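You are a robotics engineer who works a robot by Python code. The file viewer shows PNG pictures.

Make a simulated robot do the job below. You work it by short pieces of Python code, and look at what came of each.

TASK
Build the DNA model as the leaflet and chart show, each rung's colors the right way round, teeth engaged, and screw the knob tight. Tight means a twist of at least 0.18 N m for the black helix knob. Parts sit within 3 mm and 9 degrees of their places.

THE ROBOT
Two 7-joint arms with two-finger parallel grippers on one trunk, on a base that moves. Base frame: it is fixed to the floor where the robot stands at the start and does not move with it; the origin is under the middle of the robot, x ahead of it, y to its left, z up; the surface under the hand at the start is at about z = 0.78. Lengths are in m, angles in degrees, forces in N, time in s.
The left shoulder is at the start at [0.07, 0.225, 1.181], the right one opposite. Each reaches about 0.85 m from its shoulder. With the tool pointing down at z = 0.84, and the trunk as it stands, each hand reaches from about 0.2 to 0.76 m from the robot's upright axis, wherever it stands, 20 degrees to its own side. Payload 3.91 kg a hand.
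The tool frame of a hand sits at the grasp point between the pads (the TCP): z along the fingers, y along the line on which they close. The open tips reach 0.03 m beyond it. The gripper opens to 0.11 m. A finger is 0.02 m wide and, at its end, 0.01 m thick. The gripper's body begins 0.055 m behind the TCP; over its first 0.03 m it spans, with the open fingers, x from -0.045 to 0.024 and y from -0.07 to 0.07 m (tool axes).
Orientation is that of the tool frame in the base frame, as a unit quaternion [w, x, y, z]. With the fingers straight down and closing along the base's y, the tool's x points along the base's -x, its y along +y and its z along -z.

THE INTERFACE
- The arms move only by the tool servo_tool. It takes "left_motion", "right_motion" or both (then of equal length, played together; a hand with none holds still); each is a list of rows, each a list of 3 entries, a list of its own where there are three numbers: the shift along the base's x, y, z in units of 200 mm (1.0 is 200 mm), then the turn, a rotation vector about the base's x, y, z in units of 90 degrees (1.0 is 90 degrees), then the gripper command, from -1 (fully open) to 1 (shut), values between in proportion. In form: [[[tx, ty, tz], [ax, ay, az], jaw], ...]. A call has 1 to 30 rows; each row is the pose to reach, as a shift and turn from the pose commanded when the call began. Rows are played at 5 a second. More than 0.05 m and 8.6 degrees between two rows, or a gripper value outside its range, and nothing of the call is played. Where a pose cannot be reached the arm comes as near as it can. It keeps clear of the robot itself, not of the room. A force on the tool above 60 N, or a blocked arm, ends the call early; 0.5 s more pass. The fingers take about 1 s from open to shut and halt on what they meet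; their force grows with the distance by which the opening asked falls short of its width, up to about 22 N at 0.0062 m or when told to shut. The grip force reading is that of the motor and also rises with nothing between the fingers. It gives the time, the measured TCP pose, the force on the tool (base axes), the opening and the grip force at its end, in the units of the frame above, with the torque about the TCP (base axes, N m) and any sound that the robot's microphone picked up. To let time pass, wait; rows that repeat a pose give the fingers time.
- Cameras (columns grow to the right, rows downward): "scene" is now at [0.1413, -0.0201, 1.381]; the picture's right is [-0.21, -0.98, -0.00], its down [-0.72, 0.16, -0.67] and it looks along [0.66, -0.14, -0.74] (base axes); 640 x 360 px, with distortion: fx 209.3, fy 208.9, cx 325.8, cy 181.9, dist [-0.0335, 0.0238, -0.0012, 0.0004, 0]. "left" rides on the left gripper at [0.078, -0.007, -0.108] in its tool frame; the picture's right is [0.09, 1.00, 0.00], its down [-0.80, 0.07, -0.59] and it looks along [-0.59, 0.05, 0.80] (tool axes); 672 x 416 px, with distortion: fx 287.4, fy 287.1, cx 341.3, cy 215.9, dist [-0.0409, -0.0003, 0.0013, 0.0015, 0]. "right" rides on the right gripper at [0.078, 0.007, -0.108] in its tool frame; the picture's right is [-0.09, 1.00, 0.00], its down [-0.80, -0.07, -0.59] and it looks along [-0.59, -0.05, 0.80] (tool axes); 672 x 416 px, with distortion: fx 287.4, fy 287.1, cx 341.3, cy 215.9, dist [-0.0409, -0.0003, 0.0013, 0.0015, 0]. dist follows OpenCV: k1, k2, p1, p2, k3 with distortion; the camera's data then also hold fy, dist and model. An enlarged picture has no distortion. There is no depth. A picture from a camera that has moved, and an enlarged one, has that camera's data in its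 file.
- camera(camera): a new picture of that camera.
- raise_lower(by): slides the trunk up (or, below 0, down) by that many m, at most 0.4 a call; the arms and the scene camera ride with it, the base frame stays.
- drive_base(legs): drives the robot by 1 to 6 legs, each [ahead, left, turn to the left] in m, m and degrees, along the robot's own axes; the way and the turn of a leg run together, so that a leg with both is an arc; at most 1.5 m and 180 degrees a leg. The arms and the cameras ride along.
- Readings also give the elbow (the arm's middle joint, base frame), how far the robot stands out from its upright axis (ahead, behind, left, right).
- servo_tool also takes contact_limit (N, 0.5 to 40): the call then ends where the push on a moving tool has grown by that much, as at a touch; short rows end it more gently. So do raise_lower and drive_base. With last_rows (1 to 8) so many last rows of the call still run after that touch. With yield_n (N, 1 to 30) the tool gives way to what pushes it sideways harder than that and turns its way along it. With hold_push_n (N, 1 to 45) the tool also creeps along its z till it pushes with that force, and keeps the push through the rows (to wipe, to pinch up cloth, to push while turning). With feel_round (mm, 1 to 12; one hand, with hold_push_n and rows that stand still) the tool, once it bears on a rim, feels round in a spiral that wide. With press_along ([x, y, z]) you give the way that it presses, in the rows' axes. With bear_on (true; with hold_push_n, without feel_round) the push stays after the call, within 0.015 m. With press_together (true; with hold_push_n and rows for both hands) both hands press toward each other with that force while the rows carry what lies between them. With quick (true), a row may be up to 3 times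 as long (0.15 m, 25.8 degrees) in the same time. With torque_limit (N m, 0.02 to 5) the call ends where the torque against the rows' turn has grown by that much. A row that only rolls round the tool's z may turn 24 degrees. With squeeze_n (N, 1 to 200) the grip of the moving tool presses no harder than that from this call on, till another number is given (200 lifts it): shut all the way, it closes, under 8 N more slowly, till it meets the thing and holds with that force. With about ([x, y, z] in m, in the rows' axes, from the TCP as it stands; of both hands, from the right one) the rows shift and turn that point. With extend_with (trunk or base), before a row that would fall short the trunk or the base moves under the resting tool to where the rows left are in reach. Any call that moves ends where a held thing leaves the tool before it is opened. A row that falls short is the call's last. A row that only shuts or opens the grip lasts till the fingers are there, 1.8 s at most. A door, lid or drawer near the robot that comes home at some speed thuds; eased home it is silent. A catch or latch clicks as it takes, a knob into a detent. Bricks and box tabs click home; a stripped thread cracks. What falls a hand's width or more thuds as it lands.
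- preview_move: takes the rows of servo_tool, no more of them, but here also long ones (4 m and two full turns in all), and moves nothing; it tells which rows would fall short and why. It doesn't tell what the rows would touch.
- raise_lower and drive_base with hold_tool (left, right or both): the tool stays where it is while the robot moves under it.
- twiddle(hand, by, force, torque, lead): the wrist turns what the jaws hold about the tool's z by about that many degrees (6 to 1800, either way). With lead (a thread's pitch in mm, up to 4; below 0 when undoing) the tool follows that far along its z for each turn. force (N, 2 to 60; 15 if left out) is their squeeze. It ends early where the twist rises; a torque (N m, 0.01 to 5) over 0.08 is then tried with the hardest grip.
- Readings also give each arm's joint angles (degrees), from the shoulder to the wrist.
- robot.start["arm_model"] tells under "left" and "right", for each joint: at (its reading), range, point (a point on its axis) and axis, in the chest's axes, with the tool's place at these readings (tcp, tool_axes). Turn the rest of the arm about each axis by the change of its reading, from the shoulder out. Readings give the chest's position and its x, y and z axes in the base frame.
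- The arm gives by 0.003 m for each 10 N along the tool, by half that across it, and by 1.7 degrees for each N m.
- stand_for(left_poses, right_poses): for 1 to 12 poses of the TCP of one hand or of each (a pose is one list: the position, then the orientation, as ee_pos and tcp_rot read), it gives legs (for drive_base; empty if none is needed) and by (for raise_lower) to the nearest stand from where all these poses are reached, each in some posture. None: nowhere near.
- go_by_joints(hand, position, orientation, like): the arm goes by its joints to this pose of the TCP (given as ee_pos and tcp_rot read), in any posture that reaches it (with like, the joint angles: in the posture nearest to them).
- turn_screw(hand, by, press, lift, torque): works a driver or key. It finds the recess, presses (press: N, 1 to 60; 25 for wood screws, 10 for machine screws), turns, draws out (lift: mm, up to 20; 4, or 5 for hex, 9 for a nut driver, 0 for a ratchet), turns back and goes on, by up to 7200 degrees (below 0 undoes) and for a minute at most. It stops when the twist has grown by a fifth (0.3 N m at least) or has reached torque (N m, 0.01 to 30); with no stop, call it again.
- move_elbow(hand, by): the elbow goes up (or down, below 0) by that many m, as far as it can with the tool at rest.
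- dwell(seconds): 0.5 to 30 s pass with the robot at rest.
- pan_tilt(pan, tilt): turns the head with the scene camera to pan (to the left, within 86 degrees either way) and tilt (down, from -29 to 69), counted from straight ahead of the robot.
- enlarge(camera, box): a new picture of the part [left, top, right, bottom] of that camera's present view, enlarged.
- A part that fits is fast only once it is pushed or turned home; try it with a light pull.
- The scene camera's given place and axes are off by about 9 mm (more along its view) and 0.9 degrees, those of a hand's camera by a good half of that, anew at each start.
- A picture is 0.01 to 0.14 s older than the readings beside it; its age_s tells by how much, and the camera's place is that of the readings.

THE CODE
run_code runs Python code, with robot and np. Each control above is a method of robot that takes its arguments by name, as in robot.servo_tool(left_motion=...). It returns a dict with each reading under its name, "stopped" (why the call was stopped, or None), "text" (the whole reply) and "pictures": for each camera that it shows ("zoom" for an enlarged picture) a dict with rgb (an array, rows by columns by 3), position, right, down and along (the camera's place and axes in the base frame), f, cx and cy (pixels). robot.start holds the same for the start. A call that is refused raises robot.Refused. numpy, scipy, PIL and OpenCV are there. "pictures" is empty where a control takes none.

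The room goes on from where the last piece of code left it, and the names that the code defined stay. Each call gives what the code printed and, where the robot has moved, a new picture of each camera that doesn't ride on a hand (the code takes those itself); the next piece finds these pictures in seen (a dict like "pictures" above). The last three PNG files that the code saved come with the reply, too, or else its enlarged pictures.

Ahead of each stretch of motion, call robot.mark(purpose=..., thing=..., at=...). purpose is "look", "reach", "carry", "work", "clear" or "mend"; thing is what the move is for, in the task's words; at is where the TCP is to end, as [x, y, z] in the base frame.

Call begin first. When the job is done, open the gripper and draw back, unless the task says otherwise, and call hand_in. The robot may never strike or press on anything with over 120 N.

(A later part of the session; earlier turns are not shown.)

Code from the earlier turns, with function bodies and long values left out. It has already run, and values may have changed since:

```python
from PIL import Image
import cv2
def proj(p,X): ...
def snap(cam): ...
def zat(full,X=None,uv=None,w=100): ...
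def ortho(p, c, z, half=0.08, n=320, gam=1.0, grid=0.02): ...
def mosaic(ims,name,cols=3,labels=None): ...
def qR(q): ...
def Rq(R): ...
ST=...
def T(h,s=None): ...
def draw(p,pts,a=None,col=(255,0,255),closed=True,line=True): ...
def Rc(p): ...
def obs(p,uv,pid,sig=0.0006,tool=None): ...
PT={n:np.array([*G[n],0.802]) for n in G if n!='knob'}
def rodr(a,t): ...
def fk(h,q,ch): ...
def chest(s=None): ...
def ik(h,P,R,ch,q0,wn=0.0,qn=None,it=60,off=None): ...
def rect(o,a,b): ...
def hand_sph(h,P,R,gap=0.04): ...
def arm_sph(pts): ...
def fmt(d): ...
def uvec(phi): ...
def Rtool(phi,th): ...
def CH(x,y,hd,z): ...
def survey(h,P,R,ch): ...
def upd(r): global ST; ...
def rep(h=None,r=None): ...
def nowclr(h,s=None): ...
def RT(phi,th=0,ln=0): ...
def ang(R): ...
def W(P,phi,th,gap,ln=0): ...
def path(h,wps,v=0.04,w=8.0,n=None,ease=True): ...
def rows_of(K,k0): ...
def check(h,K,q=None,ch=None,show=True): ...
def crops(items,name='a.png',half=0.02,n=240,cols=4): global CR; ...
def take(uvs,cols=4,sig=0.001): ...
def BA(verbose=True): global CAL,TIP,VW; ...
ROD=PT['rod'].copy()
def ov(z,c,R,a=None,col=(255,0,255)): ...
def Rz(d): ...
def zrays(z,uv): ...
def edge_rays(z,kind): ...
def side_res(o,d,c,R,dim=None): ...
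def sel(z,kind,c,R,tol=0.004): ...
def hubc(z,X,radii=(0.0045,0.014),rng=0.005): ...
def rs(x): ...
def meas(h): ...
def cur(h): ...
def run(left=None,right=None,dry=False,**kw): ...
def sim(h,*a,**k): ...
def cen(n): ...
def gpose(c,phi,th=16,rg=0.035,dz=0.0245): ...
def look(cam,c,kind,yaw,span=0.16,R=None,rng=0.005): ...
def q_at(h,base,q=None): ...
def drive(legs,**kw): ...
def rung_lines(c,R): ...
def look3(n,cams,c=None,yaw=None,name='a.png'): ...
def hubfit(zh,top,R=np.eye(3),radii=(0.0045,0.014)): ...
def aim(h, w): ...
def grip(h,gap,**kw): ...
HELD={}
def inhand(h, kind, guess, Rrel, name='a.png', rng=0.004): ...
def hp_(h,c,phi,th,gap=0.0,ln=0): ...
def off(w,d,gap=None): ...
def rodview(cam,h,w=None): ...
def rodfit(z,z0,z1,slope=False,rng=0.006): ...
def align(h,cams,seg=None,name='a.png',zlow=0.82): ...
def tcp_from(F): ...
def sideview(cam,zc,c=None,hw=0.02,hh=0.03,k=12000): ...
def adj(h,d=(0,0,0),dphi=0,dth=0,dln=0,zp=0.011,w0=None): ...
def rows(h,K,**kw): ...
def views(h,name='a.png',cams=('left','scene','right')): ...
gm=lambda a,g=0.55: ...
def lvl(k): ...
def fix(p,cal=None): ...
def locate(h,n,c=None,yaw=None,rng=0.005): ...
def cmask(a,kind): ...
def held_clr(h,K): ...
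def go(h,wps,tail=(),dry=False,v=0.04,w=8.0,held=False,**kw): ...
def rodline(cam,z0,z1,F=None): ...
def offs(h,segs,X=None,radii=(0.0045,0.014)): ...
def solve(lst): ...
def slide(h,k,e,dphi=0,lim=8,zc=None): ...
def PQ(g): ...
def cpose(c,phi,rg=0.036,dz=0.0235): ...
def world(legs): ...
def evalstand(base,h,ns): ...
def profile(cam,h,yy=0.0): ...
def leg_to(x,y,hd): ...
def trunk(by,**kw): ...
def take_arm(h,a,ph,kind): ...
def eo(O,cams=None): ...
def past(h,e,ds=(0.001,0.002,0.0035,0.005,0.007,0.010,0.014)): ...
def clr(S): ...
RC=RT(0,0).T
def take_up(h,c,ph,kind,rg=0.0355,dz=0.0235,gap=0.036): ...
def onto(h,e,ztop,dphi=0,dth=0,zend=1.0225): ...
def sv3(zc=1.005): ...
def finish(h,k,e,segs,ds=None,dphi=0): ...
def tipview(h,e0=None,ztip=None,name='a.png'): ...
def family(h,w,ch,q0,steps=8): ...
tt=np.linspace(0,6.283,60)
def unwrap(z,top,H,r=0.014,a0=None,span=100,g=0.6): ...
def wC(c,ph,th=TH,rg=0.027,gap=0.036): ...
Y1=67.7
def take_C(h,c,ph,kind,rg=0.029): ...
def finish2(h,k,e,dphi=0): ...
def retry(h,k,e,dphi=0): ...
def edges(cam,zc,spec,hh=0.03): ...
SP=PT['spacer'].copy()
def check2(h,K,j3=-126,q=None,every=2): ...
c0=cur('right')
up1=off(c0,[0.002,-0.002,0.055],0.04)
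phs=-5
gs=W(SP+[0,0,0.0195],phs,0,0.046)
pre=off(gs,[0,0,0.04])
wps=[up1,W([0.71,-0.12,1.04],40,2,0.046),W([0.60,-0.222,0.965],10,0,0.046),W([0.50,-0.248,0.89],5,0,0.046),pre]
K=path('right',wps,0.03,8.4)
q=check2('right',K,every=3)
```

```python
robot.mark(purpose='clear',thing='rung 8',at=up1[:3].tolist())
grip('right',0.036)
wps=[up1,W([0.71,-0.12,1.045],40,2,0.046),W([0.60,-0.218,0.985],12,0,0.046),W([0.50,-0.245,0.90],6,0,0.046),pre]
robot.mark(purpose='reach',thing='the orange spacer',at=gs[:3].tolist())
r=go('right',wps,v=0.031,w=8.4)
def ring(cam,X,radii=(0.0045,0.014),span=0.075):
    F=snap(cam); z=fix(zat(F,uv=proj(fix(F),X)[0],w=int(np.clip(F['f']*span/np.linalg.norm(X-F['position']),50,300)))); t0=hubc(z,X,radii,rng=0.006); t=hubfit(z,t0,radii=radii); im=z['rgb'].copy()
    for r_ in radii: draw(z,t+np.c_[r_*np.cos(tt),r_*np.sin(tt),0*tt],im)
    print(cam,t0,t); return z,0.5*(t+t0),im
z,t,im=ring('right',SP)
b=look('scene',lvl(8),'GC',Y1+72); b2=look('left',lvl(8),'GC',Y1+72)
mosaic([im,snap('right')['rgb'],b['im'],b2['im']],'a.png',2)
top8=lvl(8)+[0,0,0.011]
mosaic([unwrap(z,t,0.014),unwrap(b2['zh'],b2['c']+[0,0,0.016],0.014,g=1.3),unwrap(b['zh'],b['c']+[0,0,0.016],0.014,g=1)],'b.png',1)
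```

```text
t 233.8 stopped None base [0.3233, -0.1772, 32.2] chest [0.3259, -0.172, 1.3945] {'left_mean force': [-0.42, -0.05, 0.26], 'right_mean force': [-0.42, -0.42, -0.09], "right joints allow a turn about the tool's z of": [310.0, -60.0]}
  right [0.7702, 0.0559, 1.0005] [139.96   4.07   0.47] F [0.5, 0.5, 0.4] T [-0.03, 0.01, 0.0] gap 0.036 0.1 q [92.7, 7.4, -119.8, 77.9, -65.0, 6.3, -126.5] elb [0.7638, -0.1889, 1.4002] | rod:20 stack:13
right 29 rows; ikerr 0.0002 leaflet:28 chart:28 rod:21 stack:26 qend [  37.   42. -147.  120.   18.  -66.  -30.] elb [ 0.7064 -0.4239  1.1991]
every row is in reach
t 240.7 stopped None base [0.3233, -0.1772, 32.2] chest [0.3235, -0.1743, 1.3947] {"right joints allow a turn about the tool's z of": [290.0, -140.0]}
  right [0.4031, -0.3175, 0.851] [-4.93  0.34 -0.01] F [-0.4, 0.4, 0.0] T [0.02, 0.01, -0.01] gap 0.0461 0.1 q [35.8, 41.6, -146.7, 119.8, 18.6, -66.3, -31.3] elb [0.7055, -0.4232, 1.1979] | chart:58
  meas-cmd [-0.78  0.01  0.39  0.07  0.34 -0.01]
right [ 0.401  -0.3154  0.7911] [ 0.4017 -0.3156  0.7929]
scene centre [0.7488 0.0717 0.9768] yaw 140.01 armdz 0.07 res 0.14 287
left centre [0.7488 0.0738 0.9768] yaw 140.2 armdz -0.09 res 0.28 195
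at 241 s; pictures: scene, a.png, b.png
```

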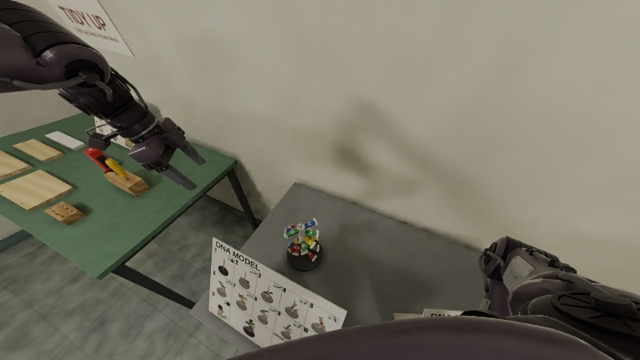

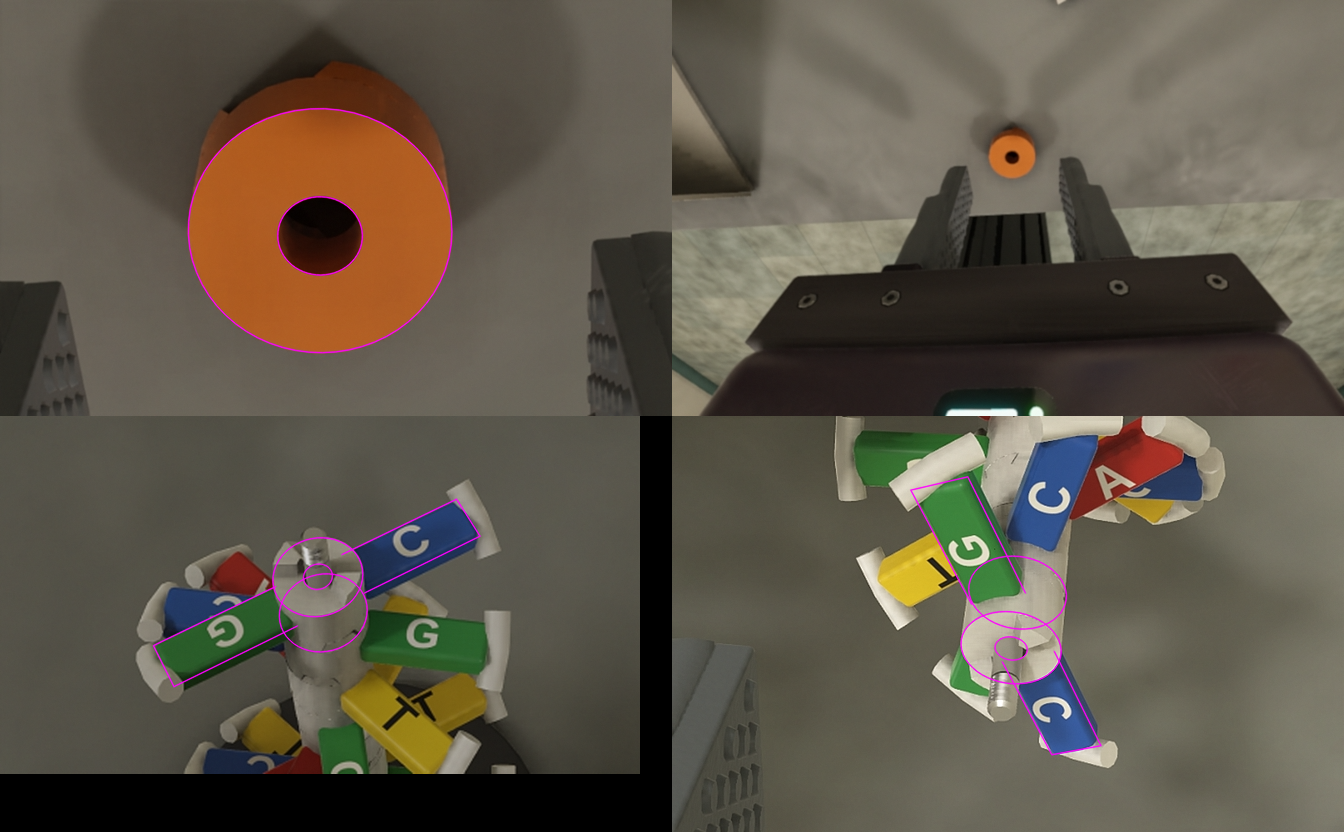

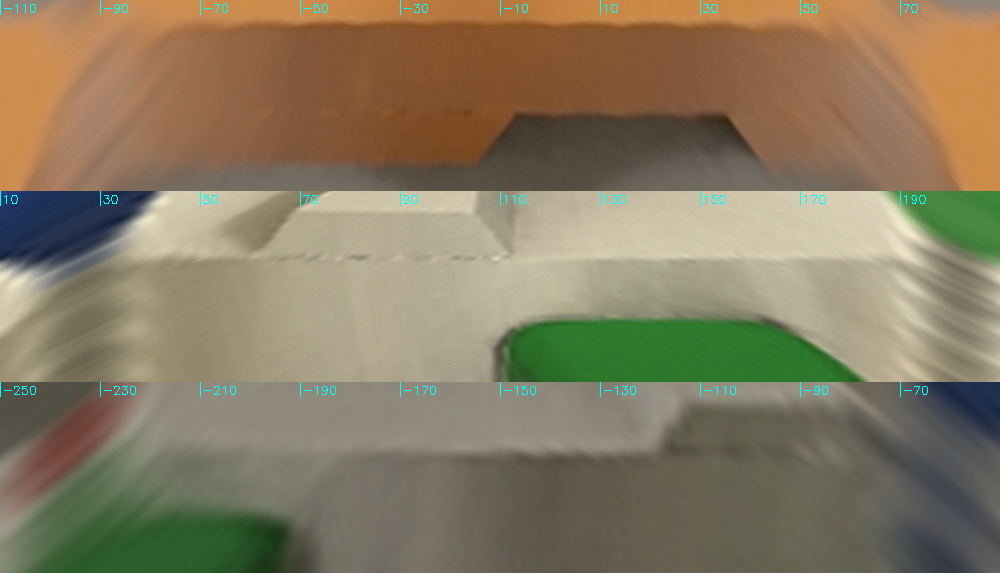

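```python
g=aim('right',W(t+[0,0,0.0198],phs,0,0.046))
run(right=[g],v=0.016)
P,R=T('right'); z,t1,im=ring('right',P+R@[0,0,0.0198]); tf=hubfit(z,t1); c1=R.T@(tf-P); print('top in tool',c1*1e3)
if np.linalg.norm(c1-[0,0,0.0198])<0.004:
    grip('right',0.0); P,R=T('right'); z,t2_,im2=ring('right',P+R@c1); tf=hubfit(z,t2_); c2=R.T@(tf-P); print('top in tool',c2*1e3)
    HELD['right']=dict(c=c2+[0,0,0.011],R=RC,kind='AT')
    mosaic([im,im2],'a.png',2); mosaic([unwrap(z,tf,0.014)],'b.png',1)
```

```text
t 242.7 stopped None base [0.3233, -0.1772, 32.2] chest [0.3234, -0.1744, 1.3946] {"right joints allow a turn about the tool's z of": [300.0, -160.0]}
  right [0.4015, -0.3179, 0.8108] [-4.93  0.34 -0.01] F [0.3, 0.0, -0.3] T [-0.02, -0.01, -0.04] gap 0.0461 0.1 q [24.8, 44.3, -134.6, 111.4, 17.5, -61.2, -38.1] elb [0.6761, -0.4542, 1.1852] | chart:39
  meas-cmd right [-0.64 -2.38 -0.6   0.07  0.34 -0.01]
right [ 0.401  -0.3171  0.791 ] [ 0.4018 -0.3173  0.7924]
top in tool [ 0.3284 -0.6341 18.4437]
t 243.9 stopped None base [0.3233, -0.1772, 32.2] chest [0.3234, -0.1743, 1.3946] {'left_mean force': [0.09, -0.1, 0.04], 'right_mean force': [-0.18, -0.04, 0.22], "right joints allow a turn about the tool's z of": [300.0, -160.0]}
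  right [0.4012, -0.3175, 0.8109] [-4.93 -0.   -0.11] F [0.7, 0.4, 0.6] T [-0.01, -0.02, 0.03] gap 0.027 21.8 q [24.8, 43.9, -135.0, 111.3, 18.2, -61.6, -38.3] elb [0.675, -0.4541, 1.1813] | chart:40
right [ 0.4016 -0.3175  0.7925] [ 0.4014 -0.3174  0.7921]
top in tool [ 0.2007 -0.1526 18.8213]
at 244 s; pictures: scene, a.png, b.png
```

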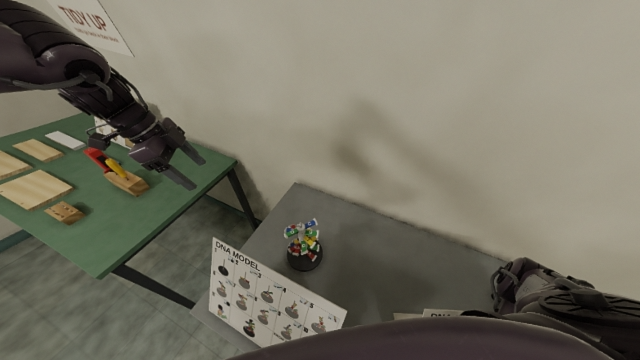

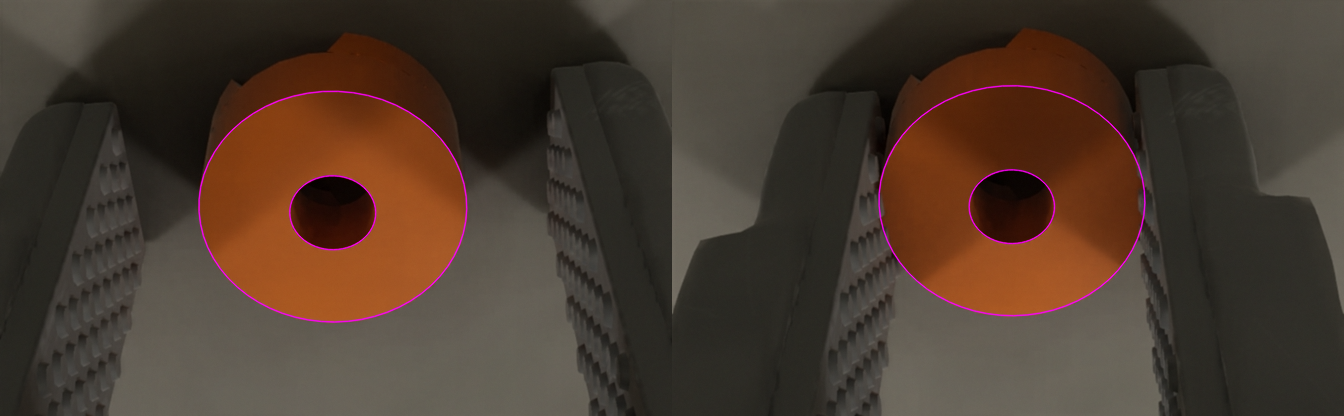

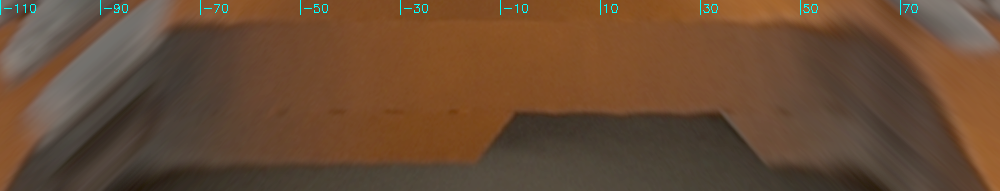

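```python
import inspect
rep()
h='right'
c0=cur(h); print(c0)
hov=hp_(h,[ROD[0],ROD[1],1.0195],67.8,0)
wps=[off(c0,[0,0,0.04]),W([0.50,-0.245,0.90],6,0,0),W([0.60,-0.218,0.985],12,0,0),W([0.71,-0.12,1.055],40,0,0),off(hov,[-0.004,-0.02,0.012]),hov]
print(hov)
go(h,wps,dry=True)
K=path(h,wps,0.04,8.0); check2(h,K)
F=snap('right'); Image.fromarray(F['rgb']).save('a.png')
F=snap('scene'); Image.fromarray(F['rgb']).save('b.png')
```

```text
t 243.9 stopped None base [0.3233, -0.1772, 32.2] chest [0.3234, -0.1743, 1.3946] {'left_mean force': [0.09, -0.1, 0.04], 'right_mean force': [-0.18, -0.04, 0.22], "right joints allow a turn about the tool's z of": [300.0, -160.0]}
  left [0.6639, 0.3021, 1.2591] [118.23  19.06   0.01] F [0.7, -0.3, 0.2] T [0.03, -0.01, 0.05] gap 0.0762 0.0 q [127.7, 42.0, -126.7, 86.3, -68.2, 42.7, 41.8] elb [0.3257, 0.3108, 1.5261] | 
  right [0.4012, -0.3175, 0.8109] [-4.93 -0.   -0.11] F [0.7, 0.4, 0.6] T [-0.01, -0.02, 0.03] gap 0.027 21.8 q [24.8, 43.9, -135.0, 111.3, 18.2, -61.6, -38.3] elb [0.675, -0.4541, 1.1813] | chart:40
[ 0.4021 -0.3155  0.8114 -5.      0.      0.      0.    ]
[ 0.7488  0.071   1.0493 67.8     0.      0.      0.    ]
right 19 rows; ikerr 0.0002 leaflet:29 chart:28 rod:30 stack:54 qend [ 83.  12. -96.  77. -81.  -5. -61.] elb [ 0.7708 -0.21    1.3591]
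every row is in reach
   [ 0.402 -0.316  0.831 -5.   ] [  20.   49. -129.  116.   23.  -62.  -49.] 0.0 chart:49
   [ 0.438 -0.286  0.877 -0.542] [  16.   58. -114.  127.   12.  -66.  -56.] 0.0 chart:45
   [ 0.5   -0.245  0.9    5.964] [  0.  58. -72. 129. -43. -66. -33.] 0.0 leaflet:50 chart:45
   [ 0.557 -0.23   0.948  9.138] [ 11.  55. -61. 133. -84. -56.  -4.] 0.0 leaflet:30 chart:32
   [ 0.615 -0.211  0.996 13.875] [ 49.  59. -85. 136. -84. -36.   3.] 0.0 leaflet:36 chart:38
   [ 0.67  -0.172  1.033 25.822] [ 70.  56. -92. 132. -84. -21.  -9.] 0.0 
   [ 0.712 -0.115  1.055 41.083] [ 79.  46. -94. 120. -84. -12. -26.] 0.0 
   [ 0.729 -0.043  1.059 56.446] [ 82.  33. -94. 106. -84.  -9. -42.] 0.0 
   [ 0.741  0.033  1.061 67.162] [ 84.  20. -95.  88. -83.  -6. -57.] 0.0 rod:51 stack:71
   [ 0.749  0.071  1.049 67.8  ] [ 83.  12. -96.  77. -81.  -5. -61.] 0.0 rod:27 stack:54
min leaflet:29 chart:28 rod:27 stack:54
at 244 s; pictures: scene, a.png, b.png
```

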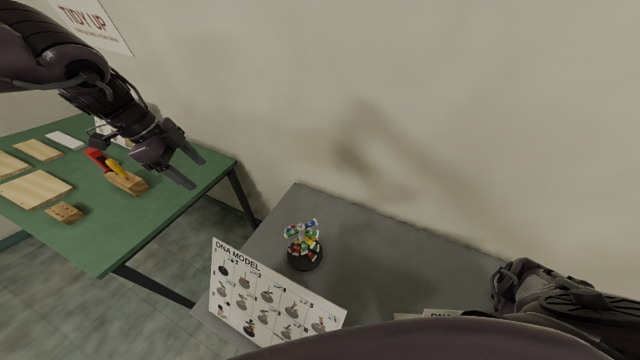

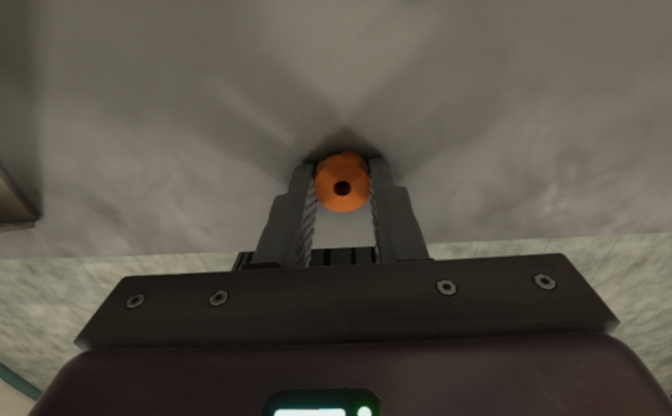

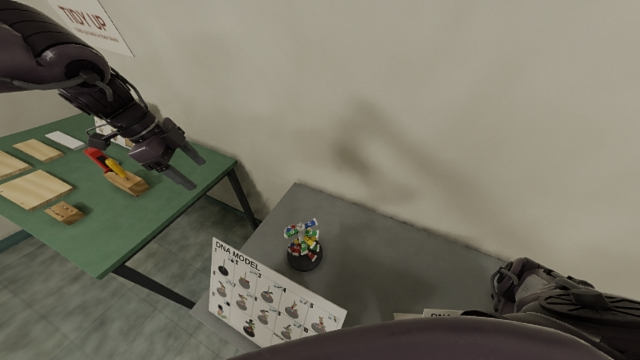

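```python
robot.mark(purpose='carry',thing='orange spacer',at=[float(hov[0]),float(hov[1]),1.0206])
r=go(h,wps)
P,R=T(h); top=P+R@(HELD[h]['c']+0.011*HELD[h]['R'][:,2]); print('top',top)
ims=[]
for cam in ('right','left','scene'):
    z,t,im=ring(cam,top); ims.append(im)
    if cam=='right': print('in tool',R.T@(t-P))
mosaic(ims,'a.png',2)
mosaic([sideview('left',1.015)[0],sideview('scene',1.015)[0]],'b.png',2)
```

```text
right 19 rows; ikerr 0.0002 leaflet:29 chart:28 rod:30 stack:54 qend [ 83.  12. -96.  77. -81.  -5. -61.] elb [ 0.7708 -0.21    1.3591]
every row is in reach
t 248.9 stopped None base [0.3233, -0.1772, 32.2] chest [0.3266, -0.1713, 1.39] {"right joints allow a turn about the tool's z of": [230.0, -140.0]}
  right [0.7473, 0.0717, 1.0484] [67.73 -0.25 -0.03] F [-1.1, 0.2, 0.1] T [-0.02, -0.01, 0.05] gap 0.0266 21.7 q [96.3, 10.1, -113.2, 83.7, -68.4, 8.1, -51.9] elb [0.7689, -0.2027, 1.4158] | rod:30 stack:53
  meas-cmd [-1.45  0.69 -0.92 -0.07 -0.25 -0.03]
top [0.7473 0.072  1.0296]
right [0.7473 0.072  1.0296] [0.7472 0.0719 1.0293]
in tool [ 0.0001 -0.0001  0.0189]
left [0.7484 0.0732 1.0296] [0.7513 0.0671 1.0237]
scene [0.7479 0.0724 1.0296] [0.7483 0.0726 1.0288]
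at 249 s; pictures: scene, a.png, b.png
```

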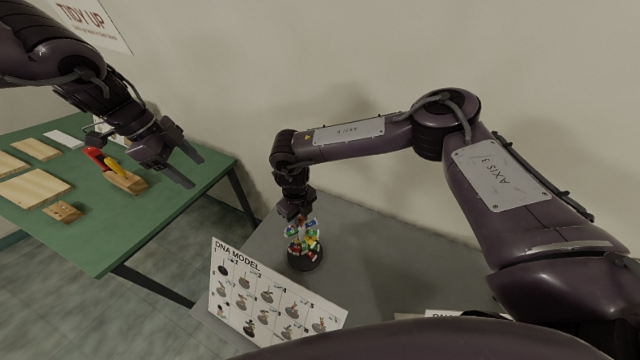

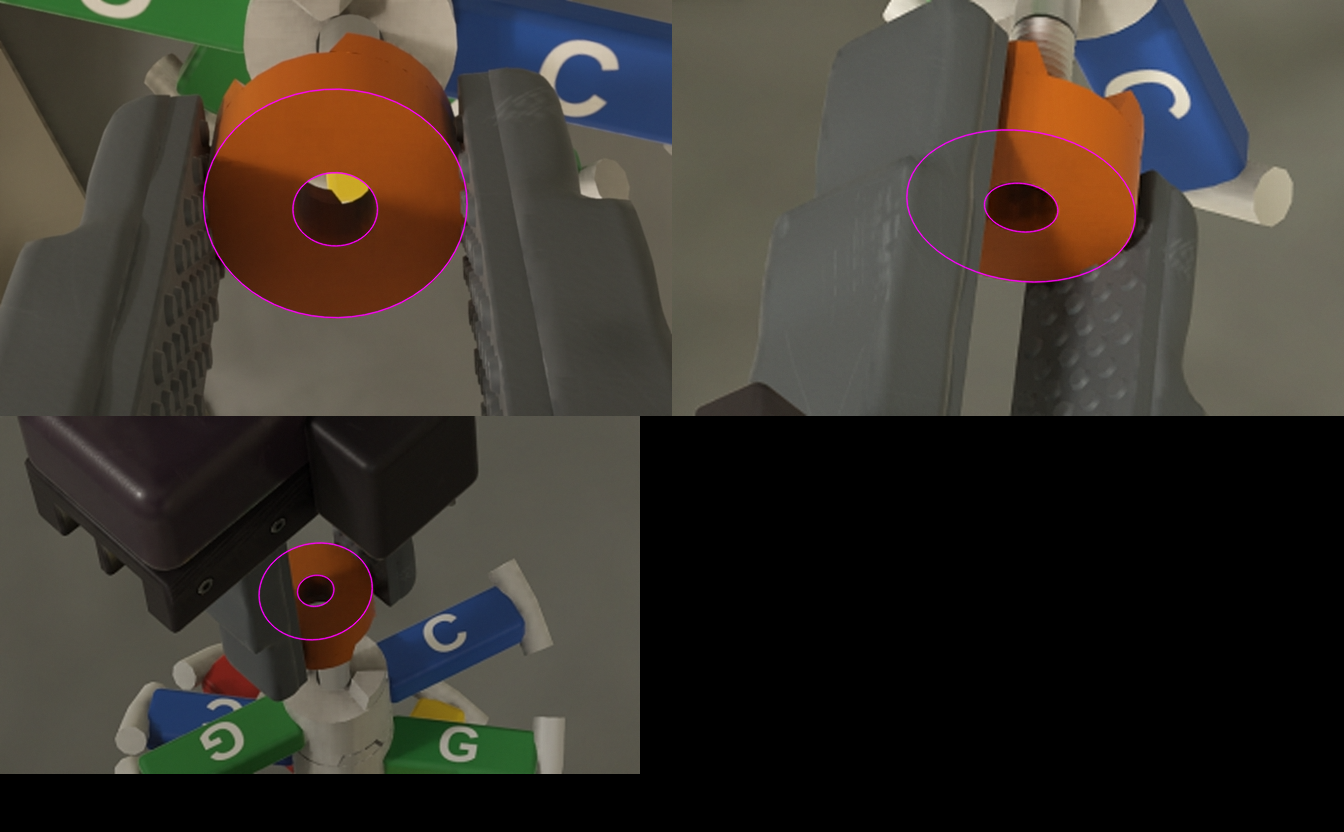

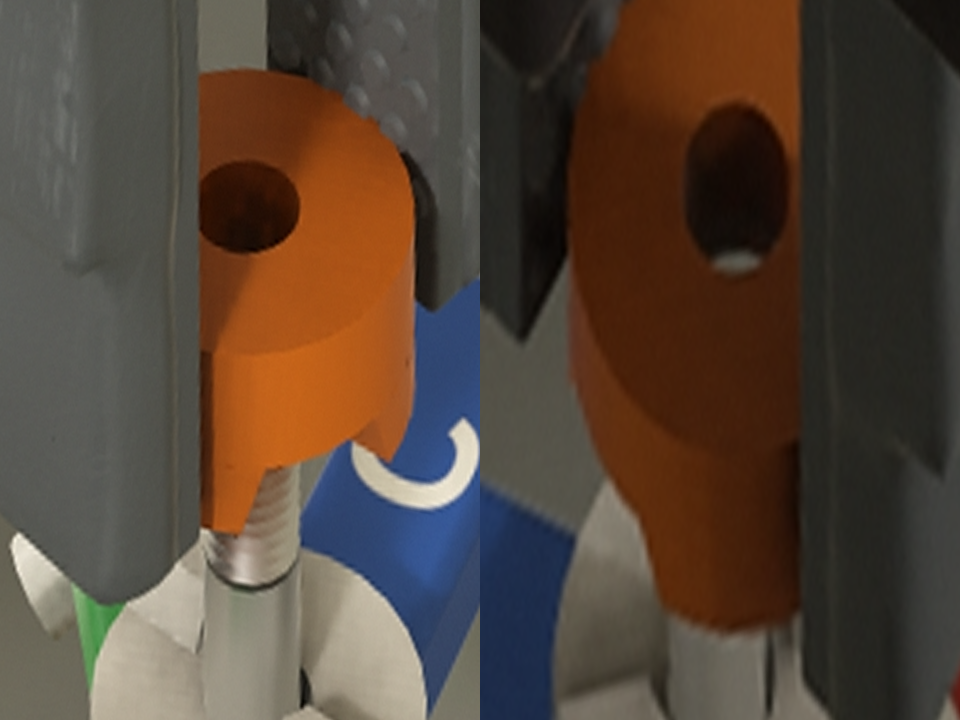

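```python
o=offs(h,{'left':(0.990,0.997),'scene':(0.9885,0.991)})
nL=o['left'][0]; nS=o['scene'][0]
e=solve([(nS,1.65),(nL,-0.75)])
F=snap('right'); X8=np.array([*ROD[:2],0.9878]); z8=fix(zat(F,uv=proj(fix(F),X8+[0,0,0.015])[0],w=150))
t8=hubc(z8,X8,(0.014,),rng=0.004); print('r8 top',t8, 'spacer-r8',(top-t8)*1e3)
a=unwrap(z8,top,0.014,a0=70); b=unwrap(z8,t8+[0,0,0.005],0.014,a0=70)
Image.fromarray(np.r_[a,b]).save('a.png')
mosaic([z8['rgb'],ortho(z8,t8,t8[2],0.02,416)],'b.png',2)
```

```text
left n [0.91 0.41] rod [ 0.94 -1.87  3.99] res 0.065 offset plumb -0.42, by line -0.35
scene n [-0.52  0.85] rod [-0.37 24.54  4.  ] res 0.005 offset plumb 1.72, by line 0.74
e [-1.3204  1.1246]
r8 top [0.7489 0.0714 0.9878] spacer-r8 [-1.579   0.643  41.7797]
at 249 s; pictures: a.png, b.png
```

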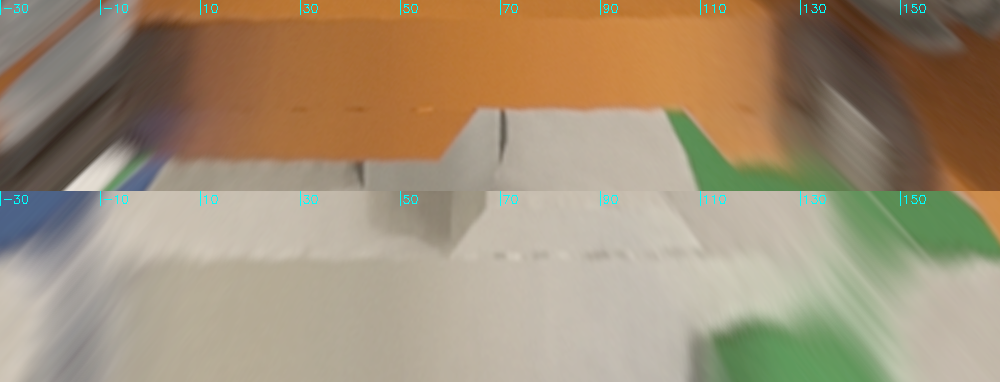

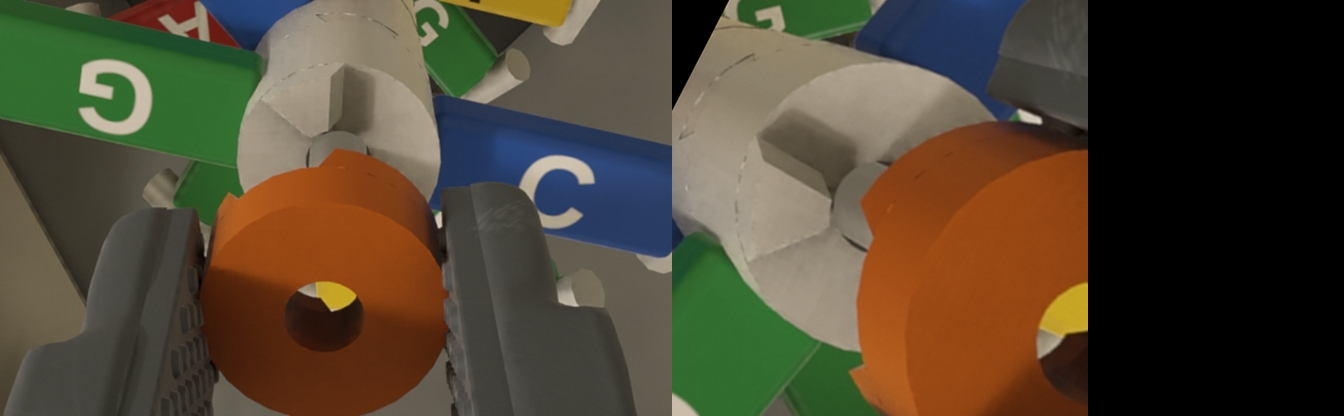

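```python
r=onto(h,[-0.00118,0.00085,0],top[2],dphi=-1.0,zend=1.0125)
P,R=T(h); top=P+R@(HELD[h]['c']+0.011*HELD[h]['R'][:,2]); print('top',top)
F=snap(h); z=fix(zat(F,uv=proj(fix(F),top)[0],w=70))
a=gm(ortho(z,top,top[2],0.01,600),0.6).copy(); cv2.circle(a,(300,300),135,(0,255,0),1,cv2.LINE_AA); cv2.circle(a,(300,300),90,(0,255,0),1,cv2.LINE_AA)
mosaic([a],'a.png',1)
mosaic([sideview('left',1.005)[0],sideview('scene',1.005)[0]],'b.png',2)
```

```text
t 251.0 stopped None base [0.3233, -0.1772, 32.2] chest [0.3264, -0.1711, 1.39] {"right joints allow a turn about the tool's z of": [230.0, -140.0]}
  right [0.7494, 0.0686, 1.031] [66.9  -0.25 -0.03] F [-0.9, 1.9, 1.7] T [0.05, 0.0, -0.03] gap 0.0266 22.0 q [94.5, 10.0, -114.0, 82.6, -67.1, 6.9, -51.8] elb [0.7711, -0.203, 1.403] | rod:15 stack:35
top [0.7494 0.0689 1.0122]
at 251 s; pictures: scene, a.png, b.png
```

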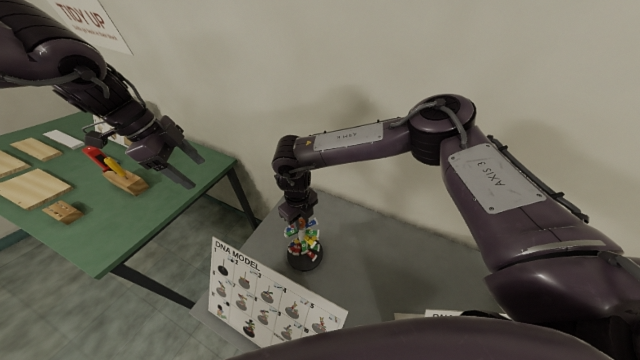

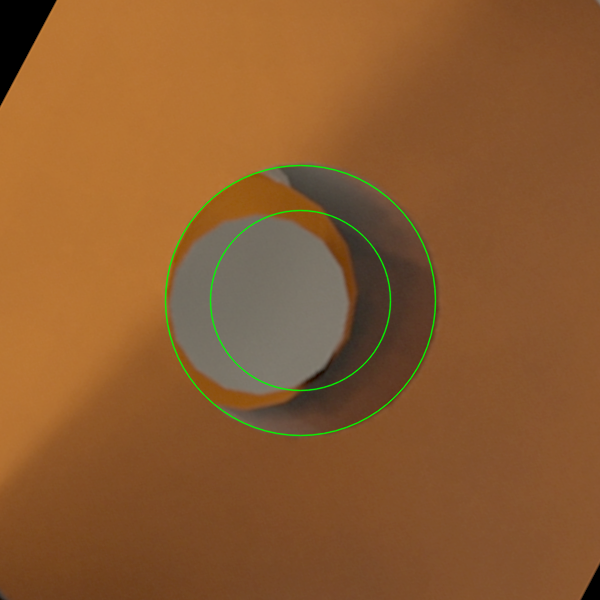

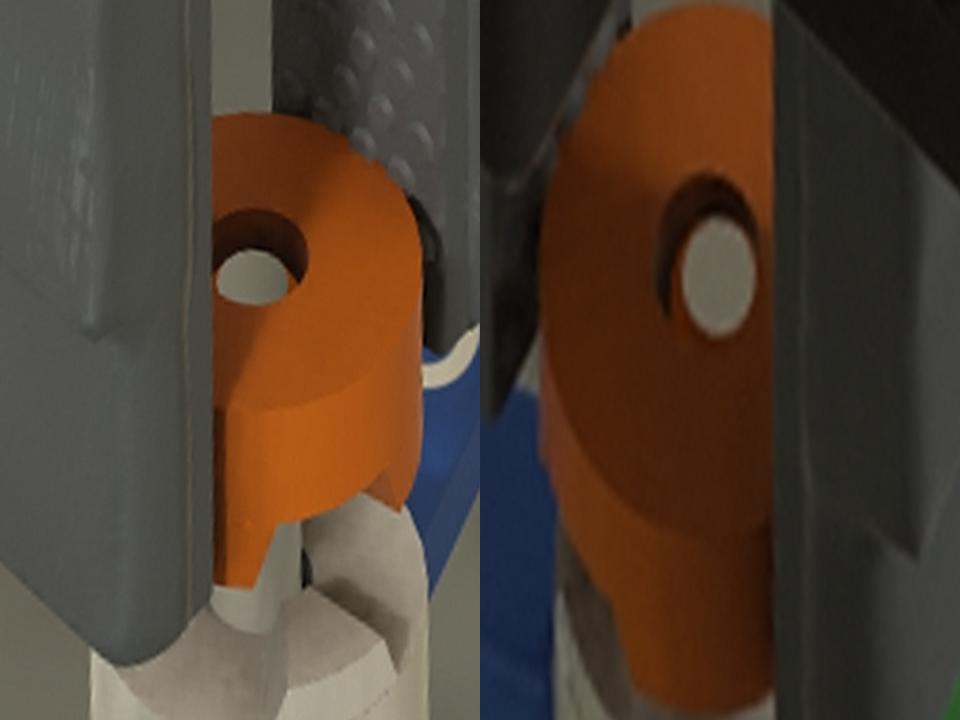

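```python
c0=adj(h,[-0.0003,0.00085,0])
r=rows(h,[off(c0,[0,0,-d]) for d in (0.0007,0.0015,0.003,0.0045,0.006,0.0075,0.009,0.0103,0.0116,0.0129,0.0142)],contact_limit=3.5)
P,R=T(h); top=P+R@(HELD[h]['c']+0.011*HELD[h]['R'][:,2]); print('top',top)
F=snap(h); z=fix(zat(F,uv=proj(fix(F),top)[0],w=130))
mosaic([z['rgb']],'a.png',1)
mosaic([sideview('left',1.0)[0],sideview('scene',1.0)[0]],'b.png',2)
```

```text
t 252.9 stopped stopped in row 7 (right hand): the force on the tool changed by as much as was asked; the commanded pose now lies on the row's line, as far along as the tool got base [0.3233, -0.1772, 32.2] chest [0.3265, -0.1709, 1.39] {"right joints allow a turn about the tool's z of": [230.0, -140.0], 'stopped in row 7 (right hand)': "the force on the tool changed by as much as was asked; the commanded pose now lies on the row's line, as far along as the tool got"}
  right [0.7485, 0.0703, 1.0278] [66.9  -0.25 -0.03] F [-0.7, 1.7, -0.2] T [0.08, 0.02, 0.01] gap 0.0266 22.2 q [94.0, 9.9, -114.2, 82.3, -66.8, 6.7, -51.9] elb [0.7691, -0.2009, 1.4028] | rod:14 stack:32
top [0.7485 0.0706 1.009 ]
at 253 s; pictures: scene, a.png, b.png
```

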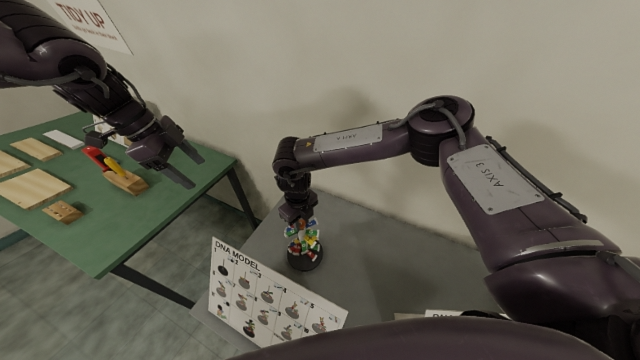

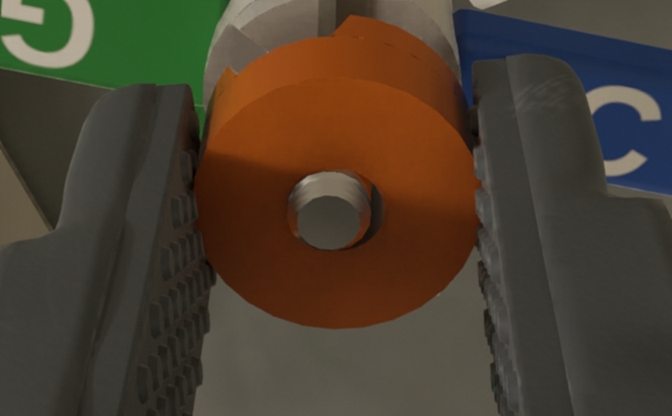

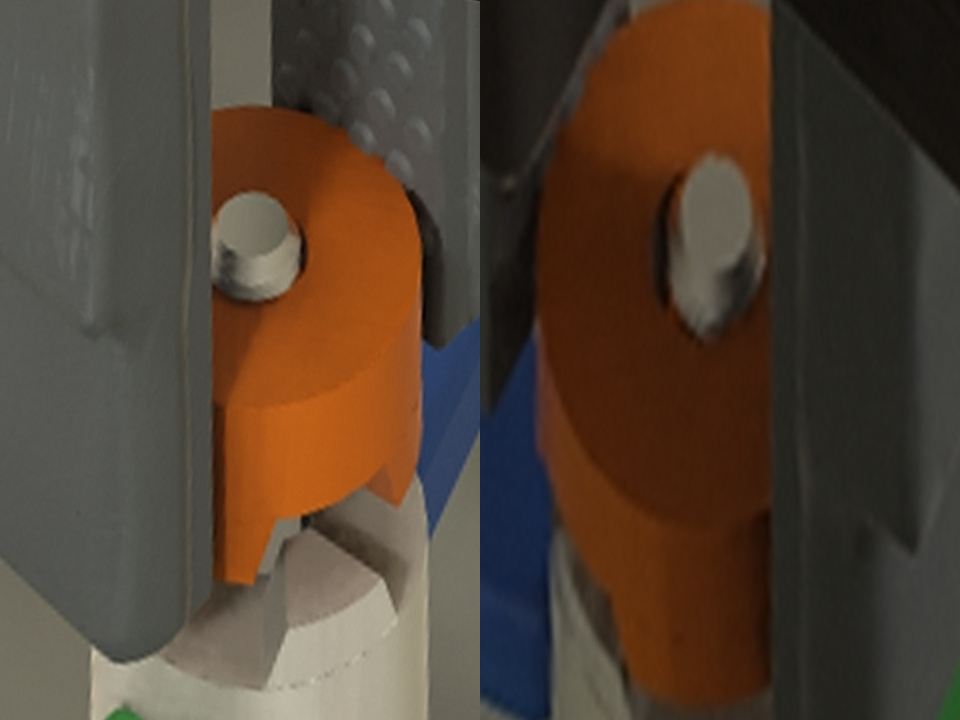

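```python
r=robot.camera(camera='right'); print(r.keys()); print(r['text'][:600])
F=snap(h); z=fix(zat(F,uv=proj(fix(F),top)[0],w=70))
t0=hubc(z,top,(0.0045,0.014),rng=0.002); print('spacer',t0,R.T@(t0-P))
for dz in (0.0025,0.003,0.0035):
    X=top+[0,0,dz]; t=hubc(z,X,(0.003,),rng=0.002); print(dz,(t0-t)[:2]*1e3)
X=t0+[0,0,0.003]
a=gm(ortho(z,X,X[2],0.01,600),0.6).copy(); cv2.circle(a,(300,300),90,(0,255,0),1,cv2.LINE_AA)
b=gm(ortho(z,t0,t0[2],0.01,600),0.6).copy(); cv2.circle(b,(300,300),135,(0,255,0),1,cv2.LINE_AA)
mosaic([a,b],'a.png',2)
```

```text
dict_keys(['stopped', 'text', 'taken', 'pictures'])
taken
spacer [0.7485 0.0705 1.009 ] [ 0.0001 -0.0001  0.0188]
0.0025 [ 0.6667 -0.5   ]
0.003 [ 0.5  -0.75]
0.0035 [ 0.375 -1.   ]
at 253 s; pictures: a.png
```

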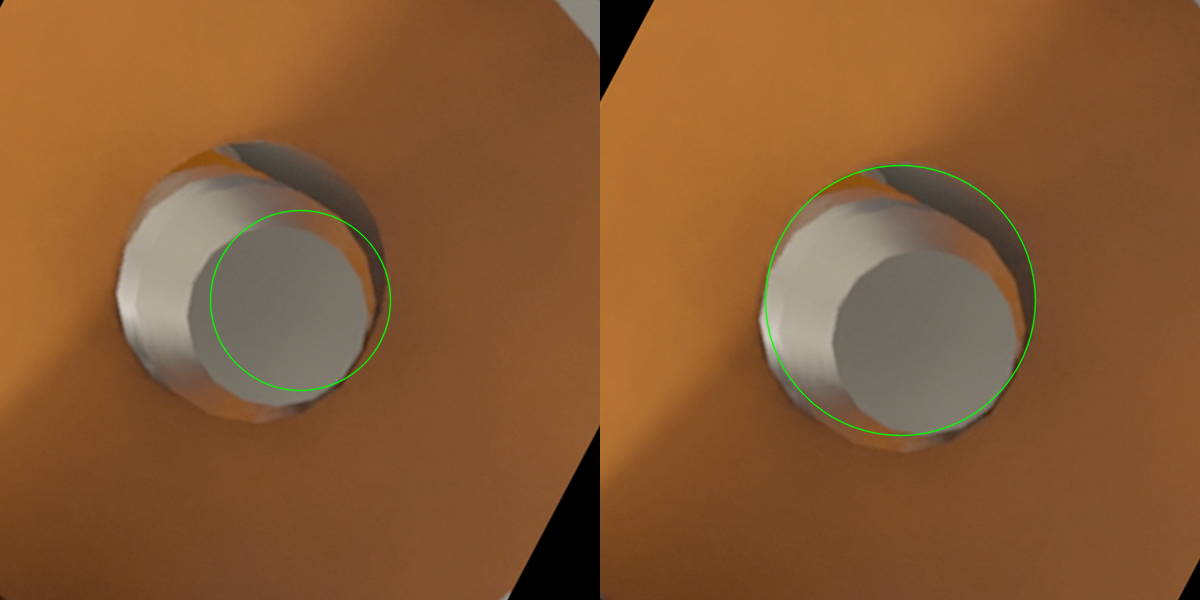

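```python
c0=adj(h,[-0.00055,0.00092,0])
r=rows(h,[off(c0,[0,0,-d]) for d in (-0.0004,-0.0002,0.0006,0.0016,0.003,0.0045,0.006,0.0073,0.0086,0.0099,0.0112)],contact_limit=4)
P,R=T(h); top=P+R@(HELD[h]['c']+0.011*HELD[h]['R'][:,2]); print('top',top)
F=snap(h); z=fix(zat(F,uv=proj(fix(F),top)[0],w=130))
mosaic([z['rgb']],'a.png',1)
mosaic([sideview('left',0.995)[0],sideview('scene',0.995)[0]],'b.png',2)
```

```text
t 254.4 stopped stopped in row 5 (right hand): the force on the tool changed by as much as was asked; the commanded pose now lies on the row's line, as far along as the tool got base [0.3233, -0.1772, 32.2] chest [0.3268, -0.1713, 1.39] {"right joints allow a turn about the tool's z of": [230.0, -140.0], 'stopped in row 5 (right hand)': "the force on the tool changed by as much as was asked; the commanded pose now lies on the row's line, as far along as the tool got"}
  right [0.7479, 0.0695, 1.0275] [66.74 -0.19 -0.13] F [0.7, -0.1, 0.7] T [-0.01, 0.0, 0.01] gap 0.0266 21.6 q [94.0, 9.6, -114.2, 82.0, -67.0, 6.7, -51.9] elb [0.7693, -0.2013, 1.4042] | rod:13 stack:32
top [0.7479 0.0698 1.0087]
at 254 s; pictures: scene, a.png, b.png
```

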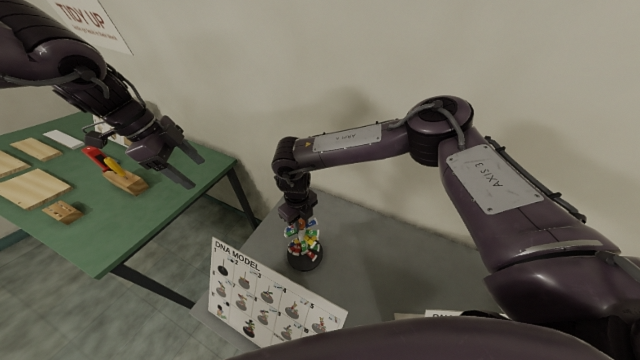

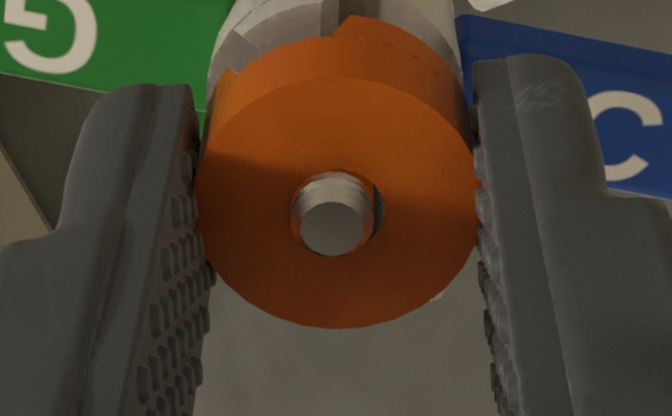

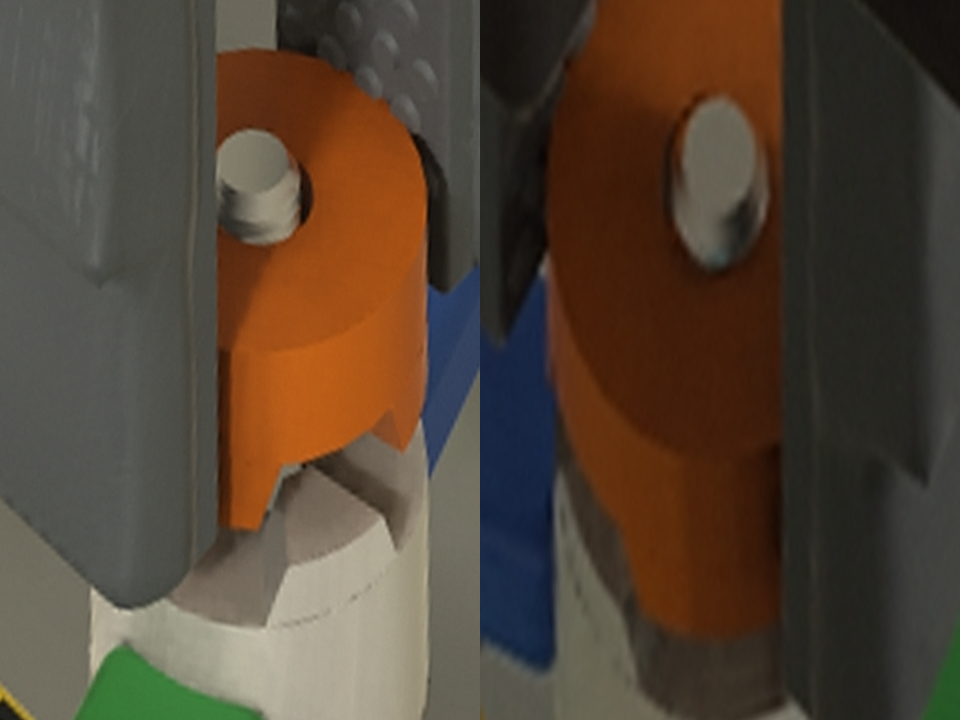

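```python
F=snap(h); z=fix(zat(F,uv=proj(fix(F),top)[0],w=70))
t0=hubc(z,top,(0.0045,0.014),rng=0.002)
for dz in (0.0025,0.003,0.0035):
    X=top+[0,0,dz]; t=hubc(z,X,(0.003,),rng=0.002); print(dz,(t0-t)[:2]*1e3)
c0=adj(h,[-0.00065,-0.00008,0])
r=rows(h,[off(c0,[0,0,-d]) for d in (-0.0003,0.0,0.0007,0.0016,0.003,0.0045,0.006,0.0073,0.0086,0.0099,0.0112)],contact_limit=4)
P,R=T(h); top=P+R@(HELD[h]['c']+0.011*HELD[h]['R'][:,2]); print('top',top)
F=snap(h); z=fix(zat(F,uv=proj(fix(F),top)[0],w=130))
mosaic([z['rgb']],'a.png',1)
mosaic([sideview('left',0.995)[0],sideview('scene',0.995)[0]],'b.png',2)
```

```text
0.0025 [ 0.625  -0.0417]
0.003 [ 0.4583 -0.25  ]
0.0035 [ 0.2917 -0.5417]
t 255.9 stopped stopped in row 5 (right hand): the force on the tool changed by as much as was asked; the commanded pose now lies on the row's line, as far along as the tool got base [0.3233, -0.1772, 32.2] chest [0.3269, -0.1715, 1.39] {"right joints allow a turn about the tool's z of": [230.0, -140.0], 'stopped in row 5 (right hand)': "the force on the tool changed by as much as was asked; the commanded pose now lies on the row's line, as far along as the tool got"}
  right [0.7481, 0.0709, 1.0284] [66.74 -0.19 -0.13] F [1.1, 0.1, 0.0] T [0.0, 0.0, 0.01] gap 0.0266 21.5 q [93.9, 9.4, -114.1, 82.0, -67.0, 6.7, -51.8] elb [0.7713, -0.1967, 1.4018] | rod:14 stack:33
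top [0.7481 0.0712 1.0096]
at 256 s; pictures: scene, a.png, b.png
```

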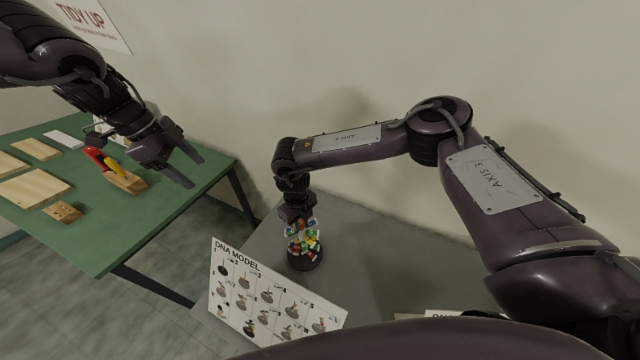

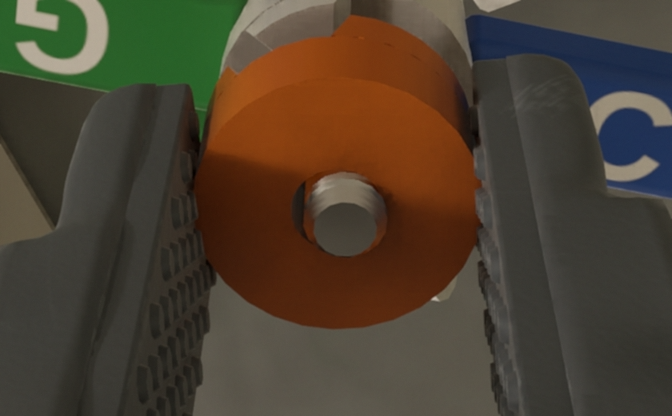

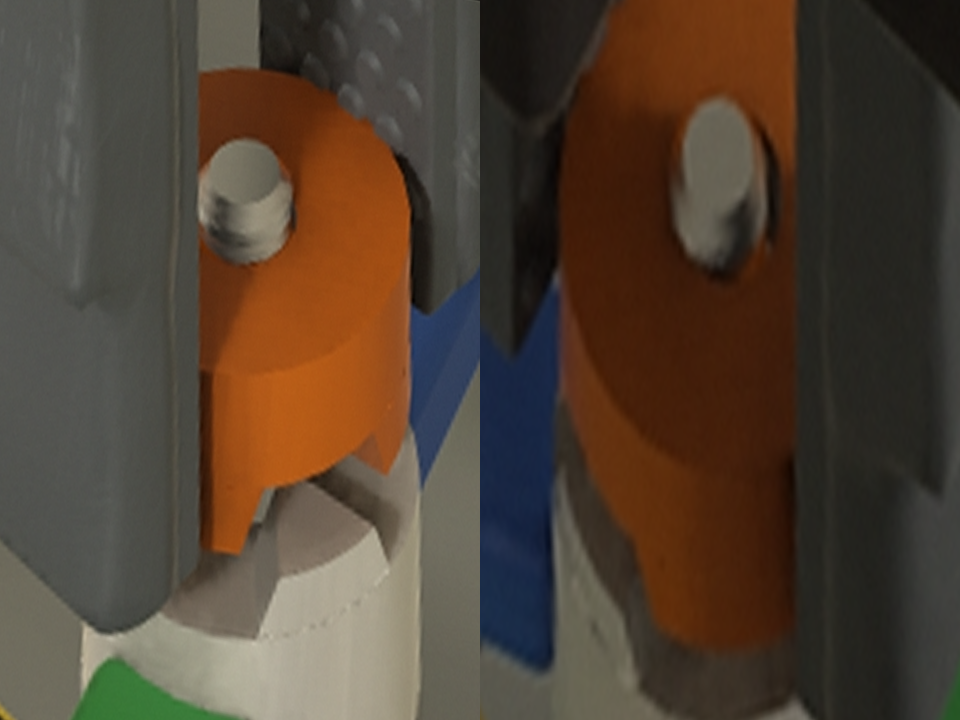

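```python
robot.mark(purpose='work',thing='orange spacer',at=[0.7487,0.0712,1.0206])
c0=cur(h); d=np.array([0.00085,-0.00082,0])
r=rows(h,[off(c0,d*s) for s in list(np.linspace(0.2,1,9))+[1]*6],hold_push_n=2.5)
print(r['text'][:500])
P,R=T(h); top=P+R@(HELD[h]['c']+0.011*HELD[h]['R'][:,2]); print('top',top)
F=snap(h); z=fix(zat(F,uv=proj(fix(F),top)[0],w=130))
mosaic([z['rgb']],'a.png',1)
mosaic([sideview('left',0.995)[0],sideview('scene',0.995)[0]],'b.png',2)
```

```text
t 259.2 stopped None base [0.3233, -0.1772, 32.2] chest [0.3259, -0.1709, 1.3889] {'left_mean force': [0.03, -0.11, 0.05], 'right_mean force': [-0.33, 1.4, 1.2], "right joints allow a turn about the tool's z of": [230.0, -140.0]}
  right [0.749, 0.07, 1.0199] [66.74 -0.19 -0.13] F [-0.1, 1.7, 3.1] T [0.01, -0.06, -0.03] gap 0.0266 21.7 q [93.1, 9.5, -114.6, 81.5, -66.3, 6.1, -52.2] elb [0.771, -0.1988, 1.396] | rod:8 stack:24
time: 259.2
left_ee_pos: [0.6638, 0.302, 1.2586]
left_tcp_rot: [0.143, 0.506, 0.846, -0.086]
left_ft_force: [-0.5, 0.5, -0.6]
left_mean force: [0.03, -0.11, 0.05]
left_torque: [-0.01, 0.01, 0.02]
left_finger_gap: 0.0762
left_gripper_force: 0.1
left_joint angles: [128.5, 42.2, -126.5, 86.7, -68.8, 42.9, 41.9]
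left_elbow: [0.3239, 0.3149, 1.5278]
right_ee_pos: [0.749, 0.07, 1.0199]
right_tcp_rot: [0.0, 0.835, 0.55, 0.002]
right_ft_force: [-0.1, 1.7, 3.1]
right_mean force: [-0.33, 1.4, 1.2]
right_t
top [0.749  0.0703 1.0011]
at 259 s; pictures: scene, a.png, b.png
```

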